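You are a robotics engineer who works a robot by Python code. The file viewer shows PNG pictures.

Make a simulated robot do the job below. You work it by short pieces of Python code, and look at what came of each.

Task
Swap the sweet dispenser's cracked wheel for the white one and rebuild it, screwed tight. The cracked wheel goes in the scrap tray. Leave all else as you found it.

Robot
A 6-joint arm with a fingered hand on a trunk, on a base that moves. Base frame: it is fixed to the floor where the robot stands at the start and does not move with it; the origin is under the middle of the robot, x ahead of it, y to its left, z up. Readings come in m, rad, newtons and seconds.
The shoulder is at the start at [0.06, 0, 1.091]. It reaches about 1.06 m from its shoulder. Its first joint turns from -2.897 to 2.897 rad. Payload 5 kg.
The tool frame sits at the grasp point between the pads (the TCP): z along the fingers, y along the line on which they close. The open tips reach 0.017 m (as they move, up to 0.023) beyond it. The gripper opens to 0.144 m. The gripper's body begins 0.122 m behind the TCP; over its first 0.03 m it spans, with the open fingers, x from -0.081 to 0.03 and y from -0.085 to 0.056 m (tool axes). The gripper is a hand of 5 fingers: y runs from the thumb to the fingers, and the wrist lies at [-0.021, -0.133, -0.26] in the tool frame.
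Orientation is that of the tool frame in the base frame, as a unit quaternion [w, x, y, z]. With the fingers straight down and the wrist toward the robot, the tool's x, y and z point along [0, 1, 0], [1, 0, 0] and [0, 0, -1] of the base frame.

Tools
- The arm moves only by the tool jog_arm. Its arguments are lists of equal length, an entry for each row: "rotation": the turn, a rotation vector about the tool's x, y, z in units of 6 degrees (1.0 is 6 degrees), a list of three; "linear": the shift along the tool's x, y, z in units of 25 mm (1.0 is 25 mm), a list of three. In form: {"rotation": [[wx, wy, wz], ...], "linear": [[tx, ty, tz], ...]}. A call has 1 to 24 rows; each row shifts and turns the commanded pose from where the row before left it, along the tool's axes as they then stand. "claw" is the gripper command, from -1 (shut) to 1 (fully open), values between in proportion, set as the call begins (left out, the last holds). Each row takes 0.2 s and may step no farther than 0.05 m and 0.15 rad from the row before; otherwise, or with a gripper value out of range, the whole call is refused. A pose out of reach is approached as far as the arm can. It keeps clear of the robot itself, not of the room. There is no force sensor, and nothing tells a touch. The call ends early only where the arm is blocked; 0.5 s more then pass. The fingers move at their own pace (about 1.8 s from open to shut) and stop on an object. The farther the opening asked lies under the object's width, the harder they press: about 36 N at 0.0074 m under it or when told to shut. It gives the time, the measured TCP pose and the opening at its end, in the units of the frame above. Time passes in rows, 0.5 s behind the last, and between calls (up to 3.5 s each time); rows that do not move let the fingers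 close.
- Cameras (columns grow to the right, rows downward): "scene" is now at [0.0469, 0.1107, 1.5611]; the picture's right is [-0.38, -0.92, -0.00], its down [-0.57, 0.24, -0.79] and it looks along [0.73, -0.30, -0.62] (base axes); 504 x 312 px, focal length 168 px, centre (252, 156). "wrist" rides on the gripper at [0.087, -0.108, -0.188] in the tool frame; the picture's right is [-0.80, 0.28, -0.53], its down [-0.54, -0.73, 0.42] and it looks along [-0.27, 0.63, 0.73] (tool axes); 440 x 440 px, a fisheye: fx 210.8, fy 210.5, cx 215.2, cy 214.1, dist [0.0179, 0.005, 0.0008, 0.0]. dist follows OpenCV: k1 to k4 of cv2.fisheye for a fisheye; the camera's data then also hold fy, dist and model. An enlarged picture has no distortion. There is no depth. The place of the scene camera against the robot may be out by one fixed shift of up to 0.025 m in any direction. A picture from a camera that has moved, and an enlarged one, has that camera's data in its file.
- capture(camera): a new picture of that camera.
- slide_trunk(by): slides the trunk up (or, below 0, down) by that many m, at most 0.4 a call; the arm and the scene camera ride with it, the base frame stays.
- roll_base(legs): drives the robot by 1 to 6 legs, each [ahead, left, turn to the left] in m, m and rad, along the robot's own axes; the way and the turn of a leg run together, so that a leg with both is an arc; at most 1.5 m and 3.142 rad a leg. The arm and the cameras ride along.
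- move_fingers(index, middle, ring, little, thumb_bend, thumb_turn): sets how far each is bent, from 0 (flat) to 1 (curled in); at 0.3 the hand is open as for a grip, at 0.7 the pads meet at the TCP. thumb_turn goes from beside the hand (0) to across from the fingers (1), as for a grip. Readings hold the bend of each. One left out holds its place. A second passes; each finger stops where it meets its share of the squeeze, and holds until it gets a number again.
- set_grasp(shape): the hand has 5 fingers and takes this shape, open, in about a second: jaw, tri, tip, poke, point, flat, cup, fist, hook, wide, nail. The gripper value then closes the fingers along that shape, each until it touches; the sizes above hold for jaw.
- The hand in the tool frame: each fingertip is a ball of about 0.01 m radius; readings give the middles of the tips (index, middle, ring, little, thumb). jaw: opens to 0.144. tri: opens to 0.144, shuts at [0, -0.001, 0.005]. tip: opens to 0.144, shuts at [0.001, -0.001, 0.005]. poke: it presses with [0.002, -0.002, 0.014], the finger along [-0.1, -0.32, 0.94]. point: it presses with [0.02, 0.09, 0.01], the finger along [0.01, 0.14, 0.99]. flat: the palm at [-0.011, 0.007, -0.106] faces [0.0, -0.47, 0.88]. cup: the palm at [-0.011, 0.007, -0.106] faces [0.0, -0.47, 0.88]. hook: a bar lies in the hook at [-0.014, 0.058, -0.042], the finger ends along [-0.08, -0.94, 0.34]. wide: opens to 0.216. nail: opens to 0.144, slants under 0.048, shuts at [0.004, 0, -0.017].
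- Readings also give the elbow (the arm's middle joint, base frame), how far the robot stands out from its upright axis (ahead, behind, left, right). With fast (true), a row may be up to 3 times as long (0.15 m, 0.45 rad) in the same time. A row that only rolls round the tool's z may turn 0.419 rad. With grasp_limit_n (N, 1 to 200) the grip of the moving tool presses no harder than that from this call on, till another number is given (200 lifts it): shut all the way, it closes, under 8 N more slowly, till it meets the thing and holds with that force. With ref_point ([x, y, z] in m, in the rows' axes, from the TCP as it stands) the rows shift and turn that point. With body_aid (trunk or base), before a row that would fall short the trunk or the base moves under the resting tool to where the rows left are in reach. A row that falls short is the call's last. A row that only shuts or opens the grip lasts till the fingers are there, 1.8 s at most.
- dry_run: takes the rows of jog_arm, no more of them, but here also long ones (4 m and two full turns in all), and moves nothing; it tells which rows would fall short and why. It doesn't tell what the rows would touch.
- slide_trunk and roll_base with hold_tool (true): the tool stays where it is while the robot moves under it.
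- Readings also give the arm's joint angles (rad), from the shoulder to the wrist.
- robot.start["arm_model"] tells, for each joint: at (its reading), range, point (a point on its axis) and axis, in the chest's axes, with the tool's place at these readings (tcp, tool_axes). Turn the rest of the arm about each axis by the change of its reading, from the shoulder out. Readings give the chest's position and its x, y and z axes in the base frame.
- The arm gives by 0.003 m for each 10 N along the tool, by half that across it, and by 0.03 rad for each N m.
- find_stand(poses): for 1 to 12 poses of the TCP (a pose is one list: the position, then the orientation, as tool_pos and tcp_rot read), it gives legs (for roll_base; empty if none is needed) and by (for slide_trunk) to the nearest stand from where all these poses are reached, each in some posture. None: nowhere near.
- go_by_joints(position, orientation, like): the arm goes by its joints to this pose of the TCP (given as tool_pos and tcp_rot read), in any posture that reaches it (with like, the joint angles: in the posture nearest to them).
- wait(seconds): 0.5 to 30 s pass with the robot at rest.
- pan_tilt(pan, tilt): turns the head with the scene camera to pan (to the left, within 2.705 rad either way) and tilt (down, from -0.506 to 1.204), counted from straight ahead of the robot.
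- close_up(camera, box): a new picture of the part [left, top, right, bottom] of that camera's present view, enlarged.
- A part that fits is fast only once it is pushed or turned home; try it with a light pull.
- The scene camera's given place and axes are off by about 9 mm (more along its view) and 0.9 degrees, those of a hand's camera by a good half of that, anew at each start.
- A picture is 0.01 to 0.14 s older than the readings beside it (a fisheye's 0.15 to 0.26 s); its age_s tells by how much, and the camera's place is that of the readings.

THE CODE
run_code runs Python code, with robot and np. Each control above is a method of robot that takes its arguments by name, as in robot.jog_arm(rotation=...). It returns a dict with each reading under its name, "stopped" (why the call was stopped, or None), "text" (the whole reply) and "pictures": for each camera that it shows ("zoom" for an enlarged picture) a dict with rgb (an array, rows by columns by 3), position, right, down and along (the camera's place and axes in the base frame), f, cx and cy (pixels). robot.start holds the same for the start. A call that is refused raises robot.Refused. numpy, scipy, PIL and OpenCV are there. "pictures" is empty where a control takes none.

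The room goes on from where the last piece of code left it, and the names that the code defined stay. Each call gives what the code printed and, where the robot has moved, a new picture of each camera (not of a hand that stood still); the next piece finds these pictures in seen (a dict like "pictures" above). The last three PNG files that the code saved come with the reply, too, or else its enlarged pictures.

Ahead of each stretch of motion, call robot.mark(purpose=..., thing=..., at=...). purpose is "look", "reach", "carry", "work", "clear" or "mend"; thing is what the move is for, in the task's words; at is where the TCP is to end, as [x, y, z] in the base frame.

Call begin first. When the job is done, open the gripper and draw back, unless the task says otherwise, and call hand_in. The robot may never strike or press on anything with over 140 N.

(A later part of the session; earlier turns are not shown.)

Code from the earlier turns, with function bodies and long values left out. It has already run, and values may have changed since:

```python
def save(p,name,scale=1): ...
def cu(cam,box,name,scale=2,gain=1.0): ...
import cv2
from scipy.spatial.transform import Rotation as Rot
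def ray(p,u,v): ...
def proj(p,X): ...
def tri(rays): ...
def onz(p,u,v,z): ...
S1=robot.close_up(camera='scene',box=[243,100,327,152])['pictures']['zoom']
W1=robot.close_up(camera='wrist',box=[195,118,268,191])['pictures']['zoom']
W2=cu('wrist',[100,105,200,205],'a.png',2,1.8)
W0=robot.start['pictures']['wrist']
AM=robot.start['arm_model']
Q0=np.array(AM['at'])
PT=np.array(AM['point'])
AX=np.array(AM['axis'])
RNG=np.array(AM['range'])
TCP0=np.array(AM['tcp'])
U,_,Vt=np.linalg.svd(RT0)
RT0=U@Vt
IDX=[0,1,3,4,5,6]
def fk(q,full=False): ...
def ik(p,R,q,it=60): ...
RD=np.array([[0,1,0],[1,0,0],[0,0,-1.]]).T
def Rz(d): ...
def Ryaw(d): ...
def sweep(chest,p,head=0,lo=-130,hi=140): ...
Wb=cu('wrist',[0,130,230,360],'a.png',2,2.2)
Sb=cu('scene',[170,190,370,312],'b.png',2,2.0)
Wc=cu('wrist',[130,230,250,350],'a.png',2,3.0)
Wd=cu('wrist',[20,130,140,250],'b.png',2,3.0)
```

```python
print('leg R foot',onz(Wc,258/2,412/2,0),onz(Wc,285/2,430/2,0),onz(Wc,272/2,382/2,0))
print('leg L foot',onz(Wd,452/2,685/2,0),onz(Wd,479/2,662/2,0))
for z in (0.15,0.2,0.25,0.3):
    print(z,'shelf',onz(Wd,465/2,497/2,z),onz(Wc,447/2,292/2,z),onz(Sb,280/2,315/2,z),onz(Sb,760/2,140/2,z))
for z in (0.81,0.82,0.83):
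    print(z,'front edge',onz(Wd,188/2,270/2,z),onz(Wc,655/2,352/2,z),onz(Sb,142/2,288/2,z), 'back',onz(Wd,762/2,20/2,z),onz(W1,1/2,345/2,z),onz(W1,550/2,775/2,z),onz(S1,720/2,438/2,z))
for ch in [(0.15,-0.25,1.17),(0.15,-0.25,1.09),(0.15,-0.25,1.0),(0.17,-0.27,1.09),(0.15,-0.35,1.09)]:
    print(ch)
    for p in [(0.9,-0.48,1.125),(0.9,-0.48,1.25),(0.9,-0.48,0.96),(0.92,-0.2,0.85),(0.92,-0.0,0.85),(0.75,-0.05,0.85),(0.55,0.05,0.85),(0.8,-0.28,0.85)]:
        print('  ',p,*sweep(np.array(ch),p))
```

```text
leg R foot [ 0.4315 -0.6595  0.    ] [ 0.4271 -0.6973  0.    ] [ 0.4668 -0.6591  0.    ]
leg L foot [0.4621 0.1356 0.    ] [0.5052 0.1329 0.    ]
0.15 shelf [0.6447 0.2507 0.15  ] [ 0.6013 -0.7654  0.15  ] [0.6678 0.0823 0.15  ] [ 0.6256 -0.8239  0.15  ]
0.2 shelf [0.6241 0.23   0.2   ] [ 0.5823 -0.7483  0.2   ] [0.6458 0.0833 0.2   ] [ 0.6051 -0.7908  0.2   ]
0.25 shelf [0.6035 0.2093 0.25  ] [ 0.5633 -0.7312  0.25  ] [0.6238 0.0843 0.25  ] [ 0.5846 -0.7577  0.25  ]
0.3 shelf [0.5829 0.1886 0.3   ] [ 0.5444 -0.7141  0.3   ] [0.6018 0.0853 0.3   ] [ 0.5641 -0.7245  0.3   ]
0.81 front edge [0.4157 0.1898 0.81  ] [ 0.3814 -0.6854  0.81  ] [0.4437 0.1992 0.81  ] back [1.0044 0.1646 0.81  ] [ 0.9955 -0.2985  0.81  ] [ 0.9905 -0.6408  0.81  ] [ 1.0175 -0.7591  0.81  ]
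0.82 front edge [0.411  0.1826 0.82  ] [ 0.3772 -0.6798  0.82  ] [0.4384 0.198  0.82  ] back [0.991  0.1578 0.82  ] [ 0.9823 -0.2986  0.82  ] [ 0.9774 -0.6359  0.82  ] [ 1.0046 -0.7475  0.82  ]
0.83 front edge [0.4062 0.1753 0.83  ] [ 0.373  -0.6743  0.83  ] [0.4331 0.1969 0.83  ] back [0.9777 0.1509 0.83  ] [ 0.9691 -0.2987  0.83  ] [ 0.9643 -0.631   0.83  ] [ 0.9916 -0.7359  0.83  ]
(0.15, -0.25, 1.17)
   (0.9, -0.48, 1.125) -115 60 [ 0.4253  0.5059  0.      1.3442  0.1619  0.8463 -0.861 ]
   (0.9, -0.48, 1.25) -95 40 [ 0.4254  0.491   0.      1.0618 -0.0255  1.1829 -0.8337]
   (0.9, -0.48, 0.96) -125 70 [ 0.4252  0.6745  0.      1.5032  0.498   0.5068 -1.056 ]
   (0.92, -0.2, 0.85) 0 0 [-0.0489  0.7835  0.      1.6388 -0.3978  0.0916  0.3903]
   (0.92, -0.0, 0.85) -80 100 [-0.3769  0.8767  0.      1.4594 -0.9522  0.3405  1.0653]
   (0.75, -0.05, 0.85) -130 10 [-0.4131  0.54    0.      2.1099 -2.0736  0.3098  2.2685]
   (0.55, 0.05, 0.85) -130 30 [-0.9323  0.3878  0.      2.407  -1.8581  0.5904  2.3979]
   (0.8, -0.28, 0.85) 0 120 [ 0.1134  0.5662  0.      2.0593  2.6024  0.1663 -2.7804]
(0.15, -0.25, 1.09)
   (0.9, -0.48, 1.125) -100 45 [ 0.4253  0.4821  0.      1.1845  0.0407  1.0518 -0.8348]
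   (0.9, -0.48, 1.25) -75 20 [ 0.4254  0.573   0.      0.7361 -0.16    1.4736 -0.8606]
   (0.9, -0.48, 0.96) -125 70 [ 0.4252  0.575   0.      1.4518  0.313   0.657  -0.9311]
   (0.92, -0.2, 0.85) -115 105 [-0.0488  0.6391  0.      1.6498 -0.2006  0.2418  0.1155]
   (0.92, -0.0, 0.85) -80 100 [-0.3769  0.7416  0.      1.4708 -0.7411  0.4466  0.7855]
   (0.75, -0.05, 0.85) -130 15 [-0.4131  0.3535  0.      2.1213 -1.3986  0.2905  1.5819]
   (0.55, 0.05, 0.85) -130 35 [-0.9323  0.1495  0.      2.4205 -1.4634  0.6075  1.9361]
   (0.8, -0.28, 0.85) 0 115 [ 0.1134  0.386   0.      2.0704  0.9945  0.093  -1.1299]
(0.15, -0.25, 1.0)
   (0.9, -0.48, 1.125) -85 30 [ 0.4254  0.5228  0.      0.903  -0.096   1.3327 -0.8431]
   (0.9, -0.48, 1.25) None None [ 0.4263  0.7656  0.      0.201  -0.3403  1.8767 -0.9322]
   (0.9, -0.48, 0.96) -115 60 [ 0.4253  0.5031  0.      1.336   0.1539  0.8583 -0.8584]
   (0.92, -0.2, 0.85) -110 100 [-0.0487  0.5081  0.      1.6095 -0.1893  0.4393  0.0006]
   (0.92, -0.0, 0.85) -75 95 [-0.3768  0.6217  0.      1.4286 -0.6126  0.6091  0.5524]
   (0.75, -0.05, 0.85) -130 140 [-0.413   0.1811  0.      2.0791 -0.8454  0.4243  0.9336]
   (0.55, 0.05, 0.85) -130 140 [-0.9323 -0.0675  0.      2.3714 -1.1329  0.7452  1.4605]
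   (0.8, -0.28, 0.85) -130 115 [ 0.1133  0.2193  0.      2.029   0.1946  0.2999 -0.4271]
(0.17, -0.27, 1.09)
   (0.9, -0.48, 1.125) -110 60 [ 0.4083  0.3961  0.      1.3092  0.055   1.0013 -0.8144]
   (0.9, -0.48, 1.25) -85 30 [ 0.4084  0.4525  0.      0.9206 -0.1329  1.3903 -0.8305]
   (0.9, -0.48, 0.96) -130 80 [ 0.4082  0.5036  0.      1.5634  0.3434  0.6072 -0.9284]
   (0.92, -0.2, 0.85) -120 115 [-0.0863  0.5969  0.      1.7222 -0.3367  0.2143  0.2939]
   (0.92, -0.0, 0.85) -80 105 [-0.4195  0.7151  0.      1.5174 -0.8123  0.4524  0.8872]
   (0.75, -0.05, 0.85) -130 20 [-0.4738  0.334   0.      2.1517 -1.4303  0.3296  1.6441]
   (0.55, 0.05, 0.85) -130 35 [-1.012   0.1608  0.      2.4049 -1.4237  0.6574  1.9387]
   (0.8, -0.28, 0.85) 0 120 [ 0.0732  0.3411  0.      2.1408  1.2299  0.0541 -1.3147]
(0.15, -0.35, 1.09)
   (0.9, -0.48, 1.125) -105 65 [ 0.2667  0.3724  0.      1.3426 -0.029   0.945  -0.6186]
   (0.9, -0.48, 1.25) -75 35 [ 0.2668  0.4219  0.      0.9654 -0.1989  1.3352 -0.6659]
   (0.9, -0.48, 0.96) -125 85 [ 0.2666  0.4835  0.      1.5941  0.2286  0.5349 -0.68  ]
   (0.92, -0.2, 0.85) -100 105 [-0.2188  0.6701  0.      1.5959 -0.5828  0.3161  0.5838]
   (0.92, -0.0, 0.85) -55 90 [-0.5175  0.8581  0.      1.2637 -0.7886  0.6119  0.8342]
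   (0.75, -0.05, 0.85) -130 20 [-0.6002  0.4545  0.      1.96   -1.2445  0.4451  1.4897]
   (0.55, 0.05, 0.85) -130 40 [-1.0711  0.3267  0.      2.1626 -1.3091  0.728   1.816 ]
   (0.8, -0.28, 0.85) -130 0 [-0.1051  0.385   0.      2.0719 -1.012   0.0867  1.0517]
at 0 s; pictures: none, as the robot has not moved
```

```python
robot.mark(purpose='reach',thing="sweet dispenser",at=[0.34,-0.72,1.38])
r=robot.roll_base(legs=[[0.145,-0.335,0.0]]);print(r['text'])
r=robot.slide_trunk(by=0.07);print(r['text'])
LAST=r
```

```text
t: 2.4
tool_pos: [0.3384, -0.7339, 1.3063]
tcp_rot: [0.0, 0.707, 0.707, 0.0]
width: 0.1436
shape: jaw
bend: [0.3, 0.3, 0.3, 0.3, 0.3, 0.97]
fingertips: [[0.0091, 0.0807, 0.0047], [-0.0162, 0.0816, 0.0058], [-0.0389, 0.0829, -0.0006], [-0.0611, 0.0802, -0.0258], [-0.0003, -0.0834, 0.003]]
joint angles: [1.559, -0.058, 0.0, 1.424, -0.086, 2.142, -2.178]
elbow: [0.203, -0.3594, 1.4466]
trunk travel left (down, up): [-0.5, 0.09]
robot x, y, heading: [0.1404, -0.3436, -0.002]
stands out: [0.319, 0.319, 0.319, 0.48]
chest position: [0.1408, -0.3421, 1.09]
chest axes: [[1.0, -0.0015, 0.0005], [0.0015, 1.0, 0.0], [-0.0005, 0.0, 1.0]]
head pan, tilt: [-0.391, 0.665]
t: 3.8
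tool_pos: [0.3399, -0.7336, 1.3767]
tcp_rot: [0.0, 0.707, 0.707, 0.001]
width: 0.1436
shape: jaw
bend: [0.3, 0.3, 0.3, 0.3, 0.3, 0.97]
fingertips: [[0.0091, 0.0807, 0.0047], [-0.0162, 0.0816, 0.0058], [-0.0389, 0.0829, -0.0006], [-0.0611, 0.0802, -0.0258], [-0.0003, -0.0834, 0.003]]
joint angles: [1.559, -0.059, 0.0, 1.426, -0.086, 2.142, -2.176]
elbow: [0.2015, -0.3606, 1.5177]
trunk travel left (down, up): [-0.57, 0.02]
robot x, y, heading: [0.1405, -0.3437, -0.002]
stands out: [0.319, 0.319, 0.319, 0.48]
chest position: [0.1408, -0.3431, 1.1612]
chest axes: [[1.0, -0.0016, 0.0002], [0.0016, 1.0, 0.0006], [-0.0002, -0.0006, 1.0]]
head pan, tilt: [-0.391, 0.665]
at 4 s; pictures: scene, wrist
```

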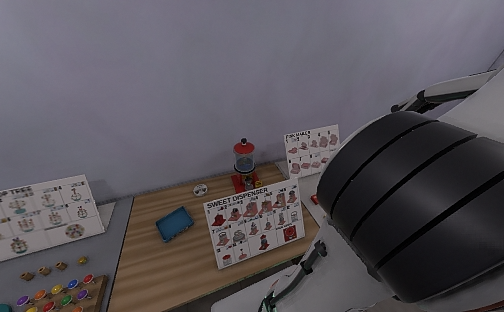

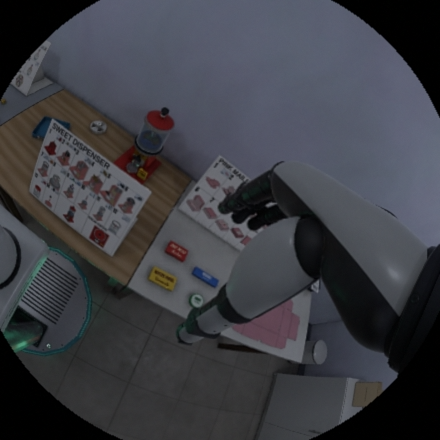

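```python
S0b=seen['scene'];W0b=seen['wrist']
S3=cu('scene',[203,132,287,184],'a.png',2,1.6)
S4=cu('scene',[180,160,264,212],'b.png',2,1.6)
W3=cu('wrist',[105,100,190,185],'c.png',2,2.0)
```

```text
6.00 times; it has an f, cx and cy of its own
6.00 times; it has an f, cx and cy of its own
3.99 times; it has an f, cx and cy of its own
at 4 s; pictures: a.png, b.png, c.png
```

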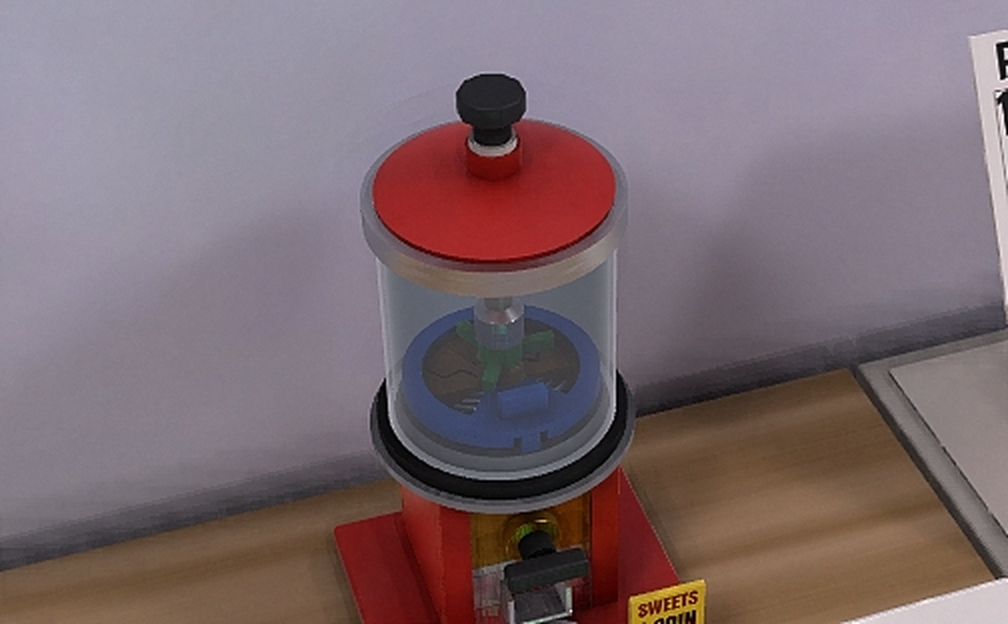

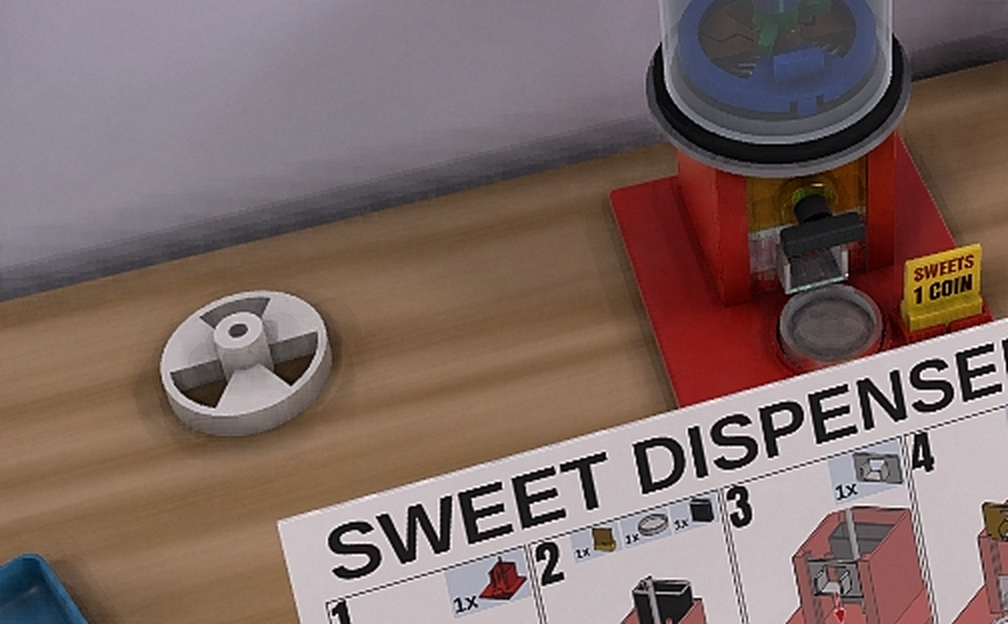

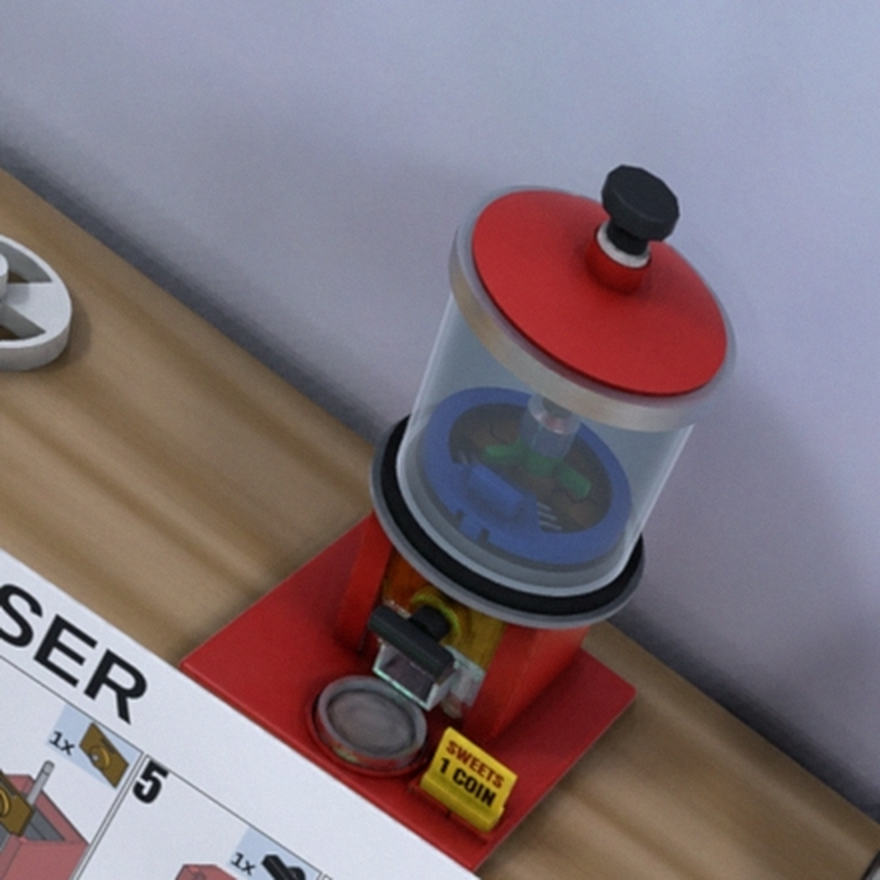

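```python
S5=cu('scene',[205,205,289,257],'a.png',3,1.5)
S6=cu('scene',[225,190,309,242],'b.png',3,1.5)
W4=cu('wrist',[40,165,113,238],'c.png',2.5,2.0)
```

```text
6.00 times; it has an f, cx and cy of its own
6.00 times; it has an f, cx and cy of its own
3.66 times; it has an f, cx and cy of its own
at 4 s; pictures: a.png, b.png, c.png
```

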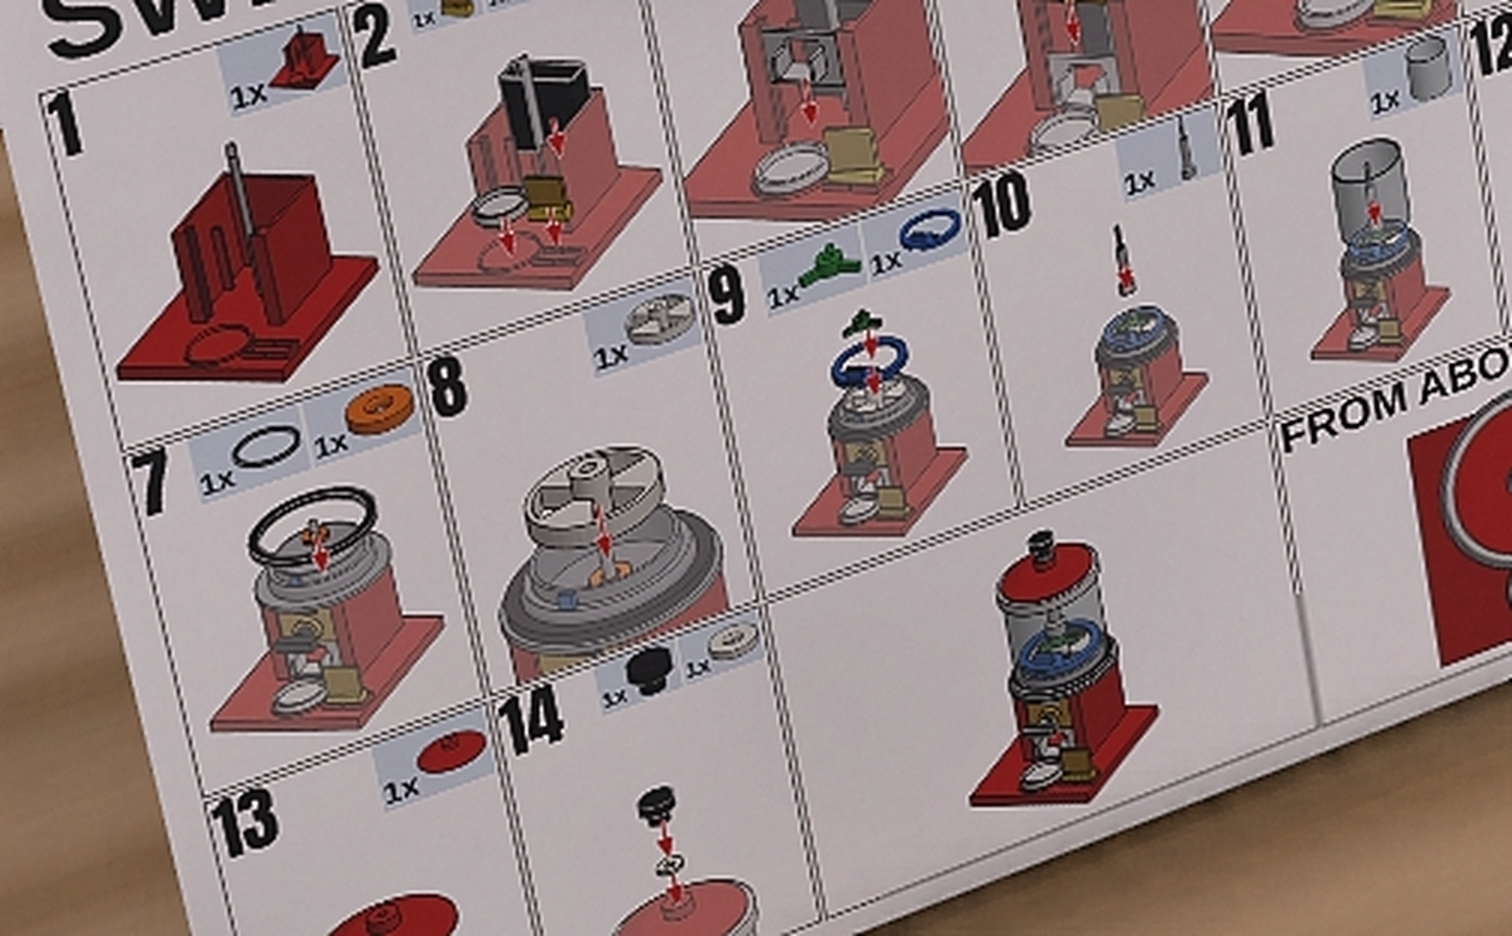

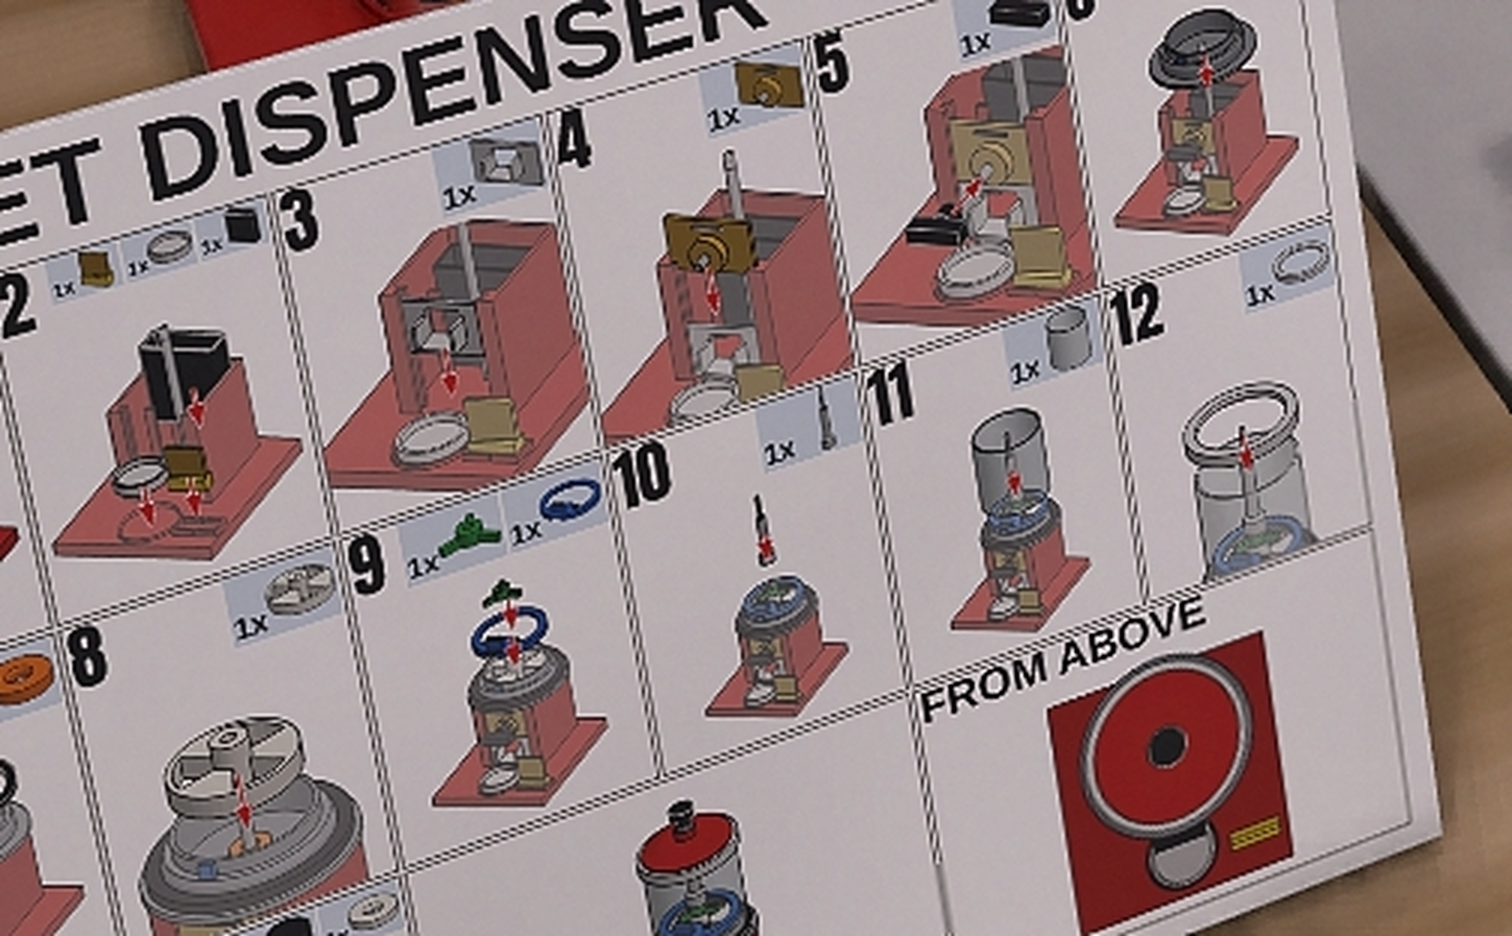

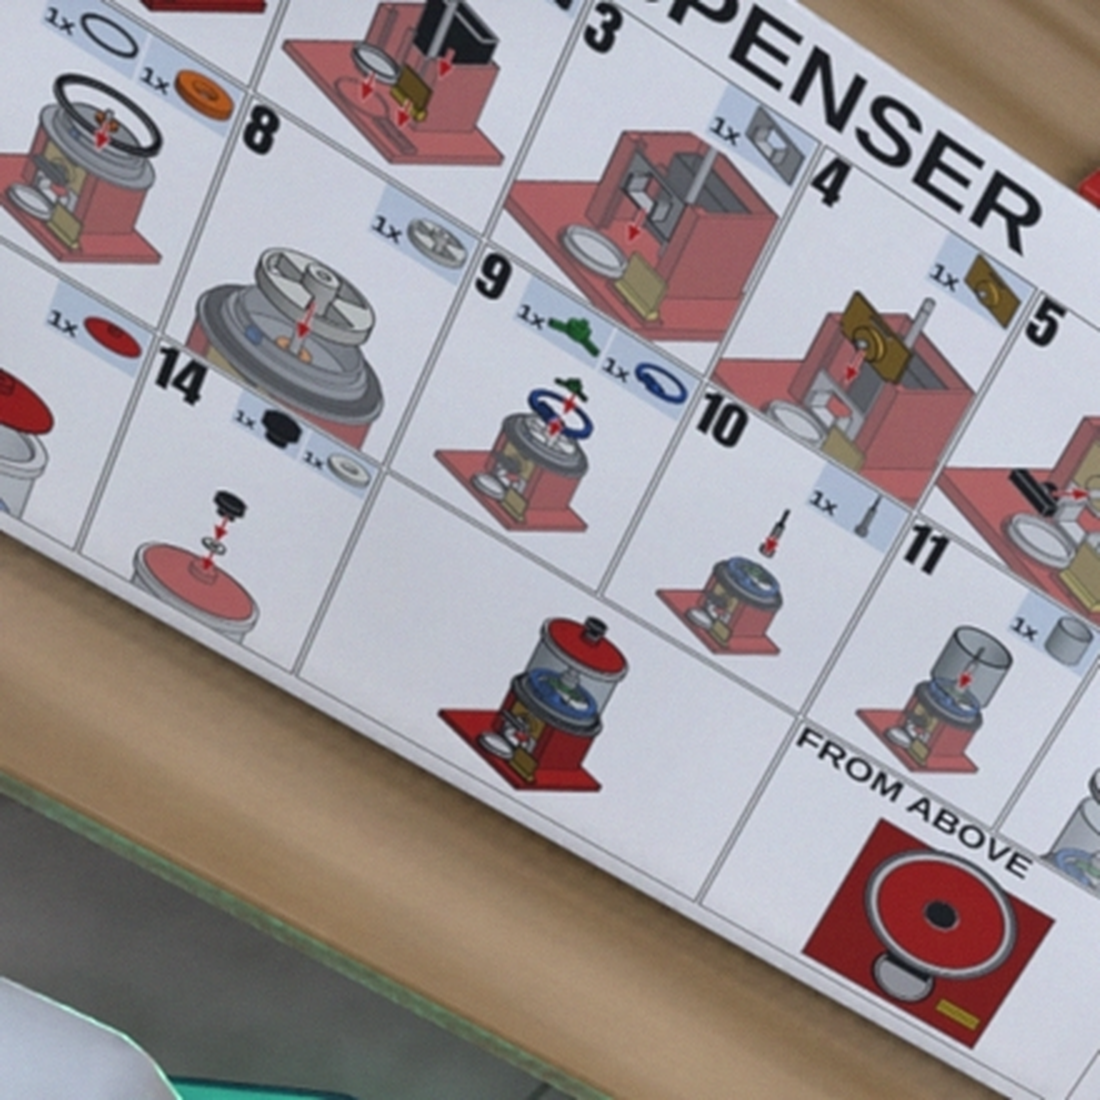

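```python
from scipy.spatial.transform import Slerp
from scipy.interpolate import CubicSpline
def q2R(q): return Rot.from_quat([q[1],q[2],q[3],q[0]]).as_matrix()
def R2q(R):
    q=Rot.from_matrix(R).as_quat();return [q[3],q[0],q[1],q[2]]
def pose(r): return np.array(r['tool_pos'],float),q2R(r['tcp_rot'])
def yawof(R): return np.degrees(np.arctan2(R[1,1],R[0,1]))
def rows_from(p0,R0,poses):
    rot=[];lin=[];p,R=p0,R0
    for p1,R1 in poses:
        lin.append((R.T@(p1-p)/0.025).tolist())
        rot.append((Rot.from_matrix(R.T@R1).as_rotvec()/np.radians(6)).tolist())
        p,R=p1,R1
    return rot,lin
def path(p0,R0,wps,v=0.04,w=0.12,blend=0.03,ramp=2.0):
    # wps: list of (p,R[,v]); polyline with rounded corners, eased at both ends
    P=[np.array(p0,float)];Rs=[R0];V=[]
    for x in wps:
        P.append(np.array(x[0],float));Rs.append(x[1]);V.append(x[2] if len(x)>2 else v)
    T=[0]
    for i in range(len(wps)):
        a=np.linalg.norm(Rot.from_matrix(Rs[i].T@Rs[i+1]).as_rotvec())
        T.append(T[-1]+max(np.linalg.norm(P[i+1]-P[i])/V[i],a/w,1e-3))
    T=np.array(T);P=np.array(P);sl=Slerp(T,Rot.from_matrix(np.array(Rs)))
    n=int(np.ceil(T[-1]+ramp-1-1e-6));n=max(n,1)
    # moving average over the polyline (window ramp rows) rounds corners and eases the ends
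    out=[]
    ts=np.linspace(0,T[-1]+ramp-1,n+1)[1:]
    for t in ts:
        tt=np.clip(t-np.linspace(0,ramp-1,9),0,T[-1])
        p=np.array([np.interp(tt,T,P[:,k]).mean() for k in range(3)])
        out.append((p,sl(tt).mean().as_matrix()))
    return out
def chest(r): return np.array(r['chest position']),np.array(r['chest axes']).T
def check(poses,r=None,verbose=True):
    r=r or LAST
    c,Rc=chest(r);q=np.array(r['joint angles']);mx=0;me=0;m6=9;qs=[]
    for p,R in poses:
        q2,e,sv=ik(Rc.T@(p-c),Rc.T@R,q)
        mx=max(mx,np.abs(q2-q).max());me=max(me,e);m6=min(m6,abs(q2[5]));q=q2;qs.append(q)
    if verbose: print('rows',len(poses),'max dq %.2f err %.4f min|j6| %.2f'%(mx,me,m6),'end q',q)
    return mx,me,m6,np.array(qs)
CP,CR=pose(LAST);CR=RD.copy()
pp=path(CP,CR,[((0.72,-0.52,1.27),Ryaw(0))])
check(pp)
rot,lin=rows_from(CP,CR,pp)
d=robot.dry_run(rotation=rot,linear=lin);print(d)
# first estimate of the knob from the two wrist views and from the two scene views
print(tri([ray(W1,697/2,228/2),ray(W3,641/2,199/2)]),tri([ray(S1,527/2,101/2),ray(S3,491/2,95/2)]))
print(tri([ray(W1,430/2,720/2),ray(W3,637/2,690/2)]),tri([ray(S1,305/2,545/2),ray(S3,334/2,527/2)]))
```

```text
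rows 13 max dq 0.11 err 0.0000 min|j6| 1.11 end q [ 0.4741 -0.0487  0.      1.6816  0.0455  1.1098 -0.8984]
{'stopped': None, 'text': 'every row is in reach\nfingertips at the last pose, as now bent (base frame): [[0.8, -0.511, 1.266], [0.801, -0.536, 1.265], [0.802, -0.559, 1.271], [0.799, -0.581, 1.297], [0.636, -0.52, 1.268]]', 'every row is in reach': '', 'fingertips at the last pose, as now bent (base frame)': [[0.8, -0.511, 1.266], [0.801, -0.536, 1.265], [0.802, -0.559, 1.271], [0.799, -0.581, 1.297], [0.636, -0.52, 1.268]], 'pictures': {}}
(array([ 0.8992, -0.4811,  1.1153]), [0.0011911577186567023, 0.0011911577186566186]) (array([ 0.9084, -0.4829,  1.1437]), [0.0006604549466658916, 0.0006604549466662458])
(array([ 0.9575, -0.5677,  0.8136]), [0.003184892847623777, 0.0031848928476237172]) (array([ 0.9785, -0.407 ,  0.8367]), [0.0019174974098246915, 0.001917497409824523])
at 4 s; pictures: scene, wrist
```

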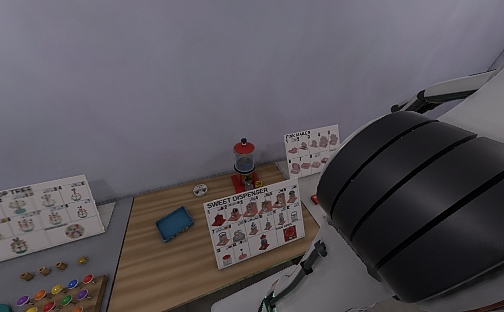

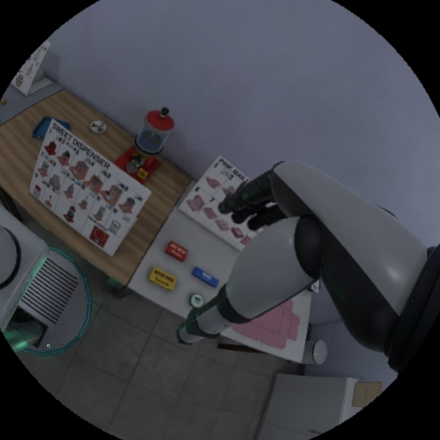

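```python
LOG=[]
def show(r):
    p,R=pose(r)
    print('t',r['t'],'pos',p,'yaw %.1f'%yawof(R),'tilt %.2f'%np.degrees(np.arccos(min(1,-R[2,2]))),'w',r['width'],'err mm',np.round((p-CP)*1000,1),'rot err deg',np.round(np.degrees(Rot.from_matrix(R@CR.T).as_rotvec()),2),'stopped',r['stopped'])
def run(poses,claw=None,lim=None,**kw):
    global CP,CR,LAST
    for i in range(0,len(poses),24):
        ch=poses[i:i+24]
        rot,lin=rows_from(CP,CR,ch)
        a=dict(rotation=rot,linear=lin,**kw)
        if claw is not None and i==0:a['claw']=float(claw)
        if lim is not None and i==0:a['grasp_limit_n']=lim
        r=robot.jog_arm(**a);LAST=r
        CP,CR=ch[-1][0].copy(),ch[-1][1].copy()
        LOG.append((CP,CR,r['tool_pos'],r['tcp_rot'],r['joint angles']))
        show(r)
        if r['stopped']:
            print(r['text']);CP,CR=pose(r);return r
    return r
def go(wps,claw=None,lim=None,v=0.04,w=0.12,ramp=2.0,**kw):
    pp=path(CP,CR,wps,v=v,w=w,ramp=ramp)
    mx,me,m6,_=check(pp)
    assert me<1e-3 and mx<0.6,'path'
    return run(pp,claw,lim,**kw)
def cl(w): return 2*w/0.144-1
robot.mark(purpose='reach',thing="dispenser's top knob",at=[0.899,-0.481,1.11])
r=robot.set_grasp(shape='tri');LAST=r;print(r['fingertips'],r['bend'])
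r=go([((0.77,-0.50,1.24),Ryaw(0))],claw=cl(0.06));print(r['text'])
```

```text
[[0.0123, 0.0802, 0.0045], [-0.0119, 0.0811, 0.0053], [-0.035, -0.0106, -0.074], [-0.0516, -0.0124, -0.0821], [-0.0003, -0.0834, 0.003]] [0.31, 0.3, 0.93, 0.93, 0.31, 0.97]
rows 14 max dq 0.12 err 0.0000 min|j6| 1.01 end q [ 0.3877  0.0566  0.      1.639   0.0375  1.0055 -0.788 ]
t 8.6 pos [ 0.7685 -0.4966  1.2417] yaw -0.2 tilt 0.00 w 0.0611 err mm [-1.5  3.4  1.7] rot err deg [ 0.    0.   -0.16] stopped None
t: 8.6
tool_pos: [0.7685, -0.4966, 1.2417]
tcp_rot: [0.0, 0.708, 0.706, 0.0]
width: 0.0611
shape: tri
bend: [0.53, 0.53, 0.95, 0.96, 0.52, 1.0]
fingertips: [[0.0116, 0.04, 0.0059], [-0.0125, 0.0402, 0.0047], [-0.035, -0.0103, -0.0783], [-0.0512, -0.0123, -0.0881], [-0.0003, -0.0416, 0.0033]]
joint angles: [0.386, 0.045, 0.0, 1.644, 0.031, 1.011, -0.782]
elbow: [0.2508, -0.3642, 1.5116]
joints allow a turn about the tool's z of: [2.269, -1.571]
trunk travel left (down, up): [-0.57, 0.02]
robot x, y, heading: [0.1405, -0.3437, -0.002]
stands out: [0.718, 0.319, 0.319, 0.319]
chest position: [0.1428, -0.3408, 1.1606]
chest axes: [[1.0, -0.0016, -0.0008], [0.0016, 1.0, 0.0], [0.0008, 0.0, 1.0]]
head pan, tilt: [-0.391, 0.665]
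at 9 s; pictures: scene, wrist
```

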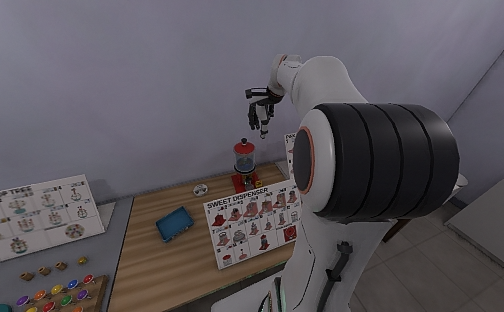

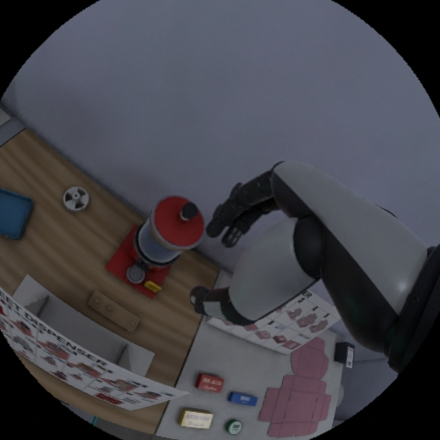

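```python
W0c=seen['wrist'];S0c=seen['scene']
W5=cu('wrist',[100,185,215,300],'a.png',2.5,2.0)
W6=cu('wrist',[78,275,151,348],'b.png',2,2.0)
W7=cu('wrist',[40,162,113,235],'c.png',2,2.0)
```

```text
3.26 times; it has an f, cx and cy of its own
3.68 times; it has an f, cx and cy of its own
3.64 times; it has an f, cx and cy of its own
at 9 s; pictures: a.png, b.png, c.png
```

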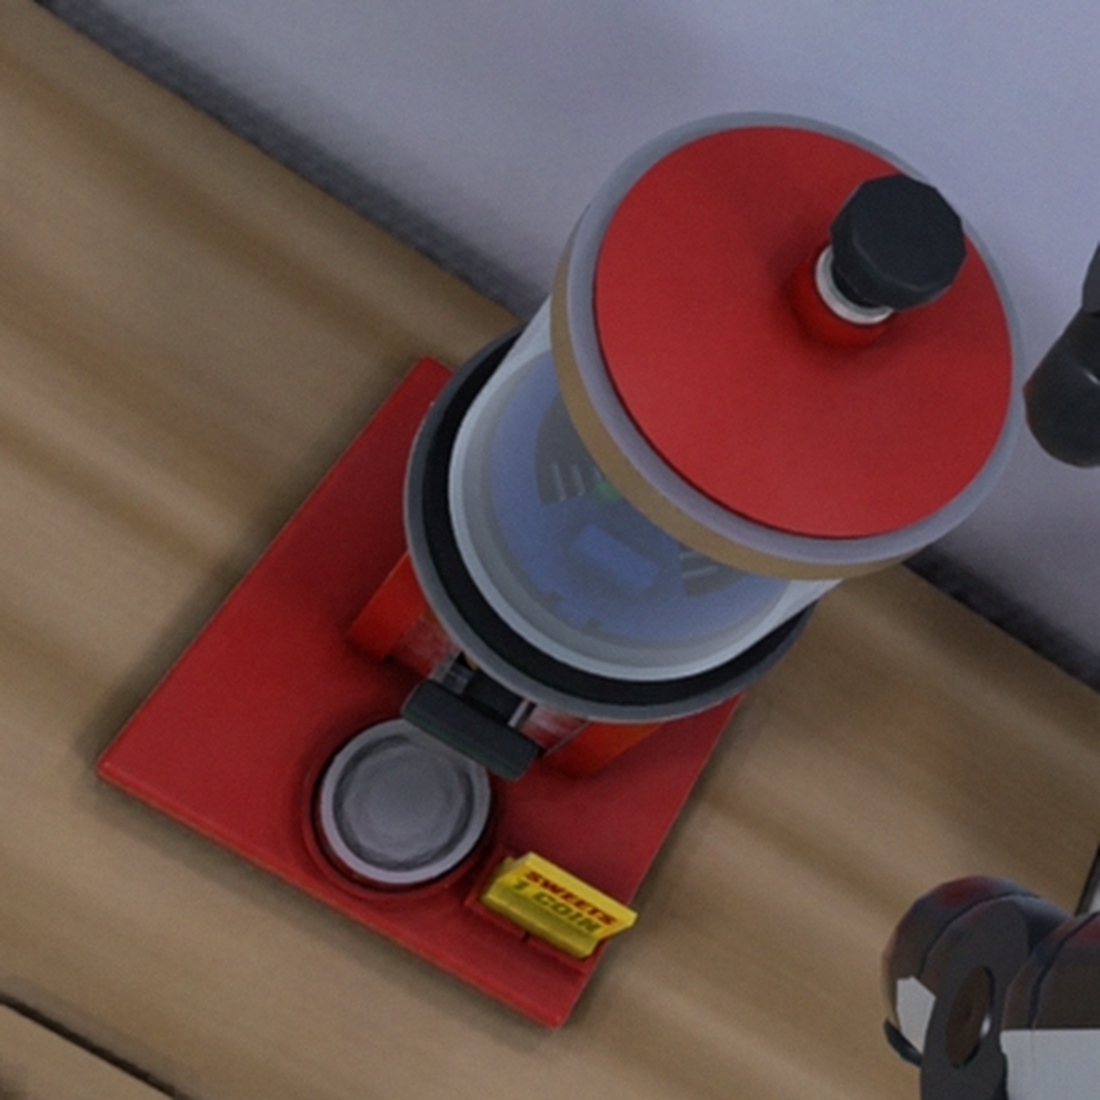

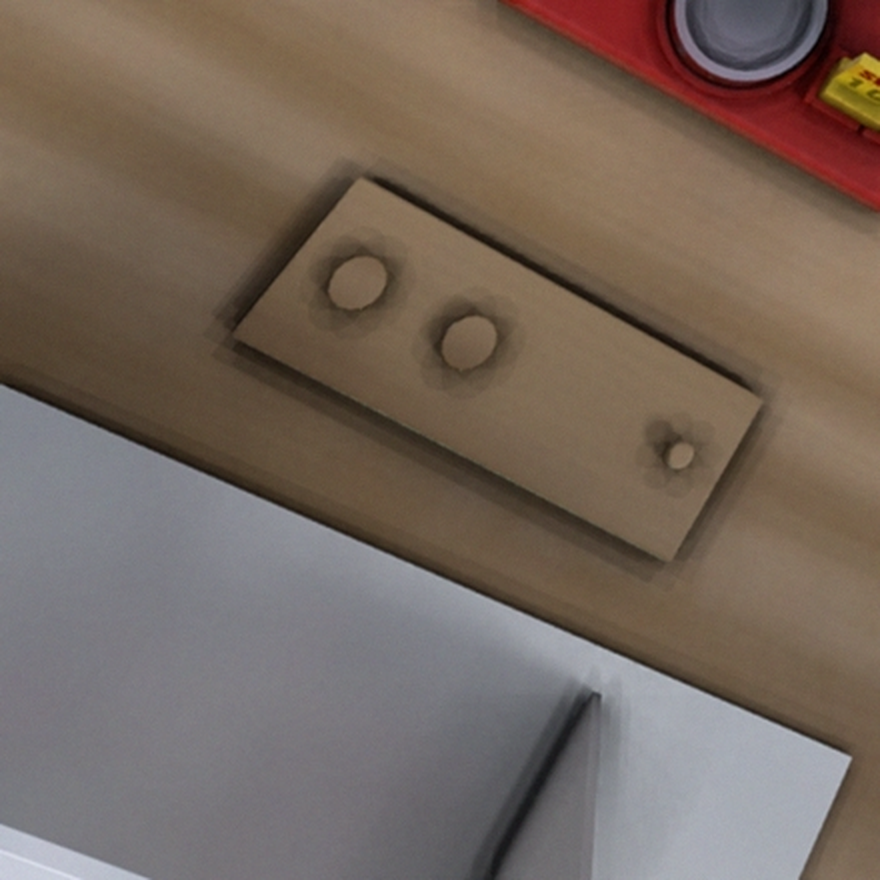

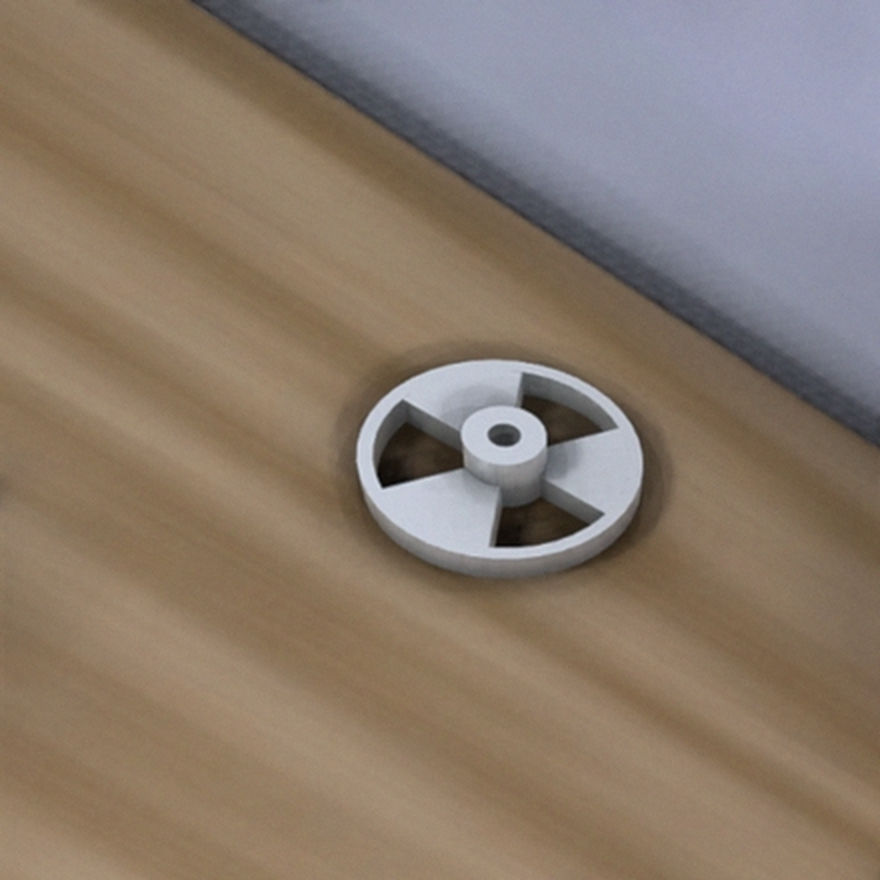

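```python
print('knob',tri([ray(W1,697/2,228/2),ray(W3,641/2,199/2),ray(W5,902/2.5,236/2.5)]))
print('base BL',tri([ray(W1,163/2,514/2),ray(W5,425/2.5,357/2.5)]))
print('base FL',tri([ray(W3,183/2,665/2),ray(W5,99/2.5,768/2.5)]))
print('base FR',tri([ray(W3,478/2,868/2),ray(W5,557/2.5,1026/2.5)]))
print('hub',tri([ray(W2,675/2,364/2),ray(W7,504/2,435/2)]))
for n,(u,v) in dict(c1=(360,177),c2=(763,402),c3=(672,562),c4=(234,335),p1=(357,283),p2=(468,343),p3=(680,455),foot=(852,757)).items():
    print(n,onz(W6,u/2,v/2,0.82),onz(W6,u/2,v/2,0.84))
print('edge',onz(W7,195/2,1/2,0.81),onz(W7,878/2,450/2,0.81),onz(W5,35/2.5,1/2.5,0.81),onz(W5,1098/2.5,690/2.5,0.81))
# plane sweep on the wall texture
def sample(p,X):
    uv=proj(p,X).astype(np.float32)
    g=np.asarray(p['rgb']).astype(np.float32).mean(2)
    g=cv2.GaussianBlur(g,(0,0),1.2)
    return cv2.remap(g,uv[:,0].reshape(1,-1)[:,:],uv[:,1].reshape(1,-1),cv2.INTER_LINEAR).ravel()
ys,zs=np.meshgrid(np.linspace(-0.55,0.1,130),np.linspace(1.2,1.55,70))
for xw in np.arange(0.97,1.16,0.01):
    X=np.stack([np.full(ys.size,xw),ys.ravel(),zs.ravel()],1)
    im=[]
    for p in (W0,W0b,W0c):
        a=np.log(sample(p,X).reshape(ys.shape)+1);a=cv2.GaussianBlur(a,(0,0),1.5)-cv2.GaussianBlur(a,(0,0),8);a=a[10:-10,10:-10];im.append((a-a.mean())/a.std())
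    print('%.2f'%xw,np.round([(im[0]*im[1]).mean(),(im[0]*im[2]).mean(),(im[1]*im[2]).mean()],2))
```

```text
knob (array([ 0.9044, -0.4795,  1.1123]), [0.0028148979530959817, 0.0017264770105445844, 0.0030952723219169953])
base BL (array([ 0.9641, -0.4006,  0.814 ]), [0.0025890131240107854, 0.002589013124010654])
base FL (array([ 0.7953, -0.3901,  0.8038]), [0.0022536005026439327, 0.0022536005026438533])
base FR (array([ 0.786 , -0.5582,  0.8063]), [0.0037982700806145865, 0.0037982700806143323])
hub (array([ 0.9205, -0.1952,  0.8342]), [0.0020199164755515153, 0.0020199164755513787])
c1 [ 0.7257 -0.3955  0.82  ] [ 0.7235 -0.396   0.84  ]
c2 [ 0.7134 -0.5414  0.82  ] [ 0.7116 -0.5371  0.84  ]
c3 [ 0.666  -0.5379  0.82  ] [ 0.6658 -0.5337  0.84  ]
c4 [ 0.6777 -0.392   0.82  ] [ 0.6771 -0.3926  0.84  ]
p1 [ 0.7005 -0.4125  0.82  ] [ 0.6991 -0.4124  0.84  ]
p2 [ 0.6974 -0.4499  0.82  ] [ 0.6961 -0.4486  0.84  ]
p3 [ 0.6917 -0.5248  0.82  ] [ 0.6907 -0.521   0.84  ]
foot [ 0.6374 -0.6169  0.82  ] [ 0.6382 -0.6101  0.84  ]
edge [ 1.0198 -0.0034  0.81  ] [ 1.0062 -0.282   0.81  ] [ 1.0104 -0.2165  0.81  ] [ 0.9907 -0.7048  0.81  ]
0.97 [-0.15 -0.01 -0.25]
0.98 [-0.15 -0.01 -0.26]
0.99 [-0.15 -0.01 -0.26]
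1.00 [-0.14 -0.01 -0.27]
1.01 [-0.14 -0.01 -0.27]
1.02 [-0.14 -0.01 -0.27]
1.03 [-0.14 -0.01 -0.28]
1.04 [-0.13 -0.01 -0.28]
1.05 [-0.13 -0.01 -0.28]
1.06 [-0.13 -0.01 -0.29]
1.07 [-0.13 -0.01 -0.29]
1.08 [-0.12 -0.01 -0.29]
1.09 [-0.12 -0.01 -0.29]
1.10 [-0.12 -0.01 -0.29]
1.11 [-0.11 -0.01 -0.29]
1.12 [-0.11 -0.01 -0.29]
1.13 [-0.11 -0.01 -0.29]
1.14 [-0.11 -0.01 -0.29]
1.15 [-0.1  -0.01 -0.29]
at 9 s; pictures: none, as the robot has not moved
```

```python
Sx=cu('scene',[400,120,504,230],'a.png',2,2.0)
Wx=cu('wrist',[290,300,400,410],'b.png',2,3.0)
q=dict(W0b);q['rgb']=np.clip(np.asarray(W0b['rgb'])[280:430,250:400]*3.0,0,255);save(q,'c.png',6)
```

```text
2.84 times; it has an f, cx and cy of its own
1.19 times; it has an f, cx and cy of its own
at 9 s; pictures: a.png, b.png, c.png
```

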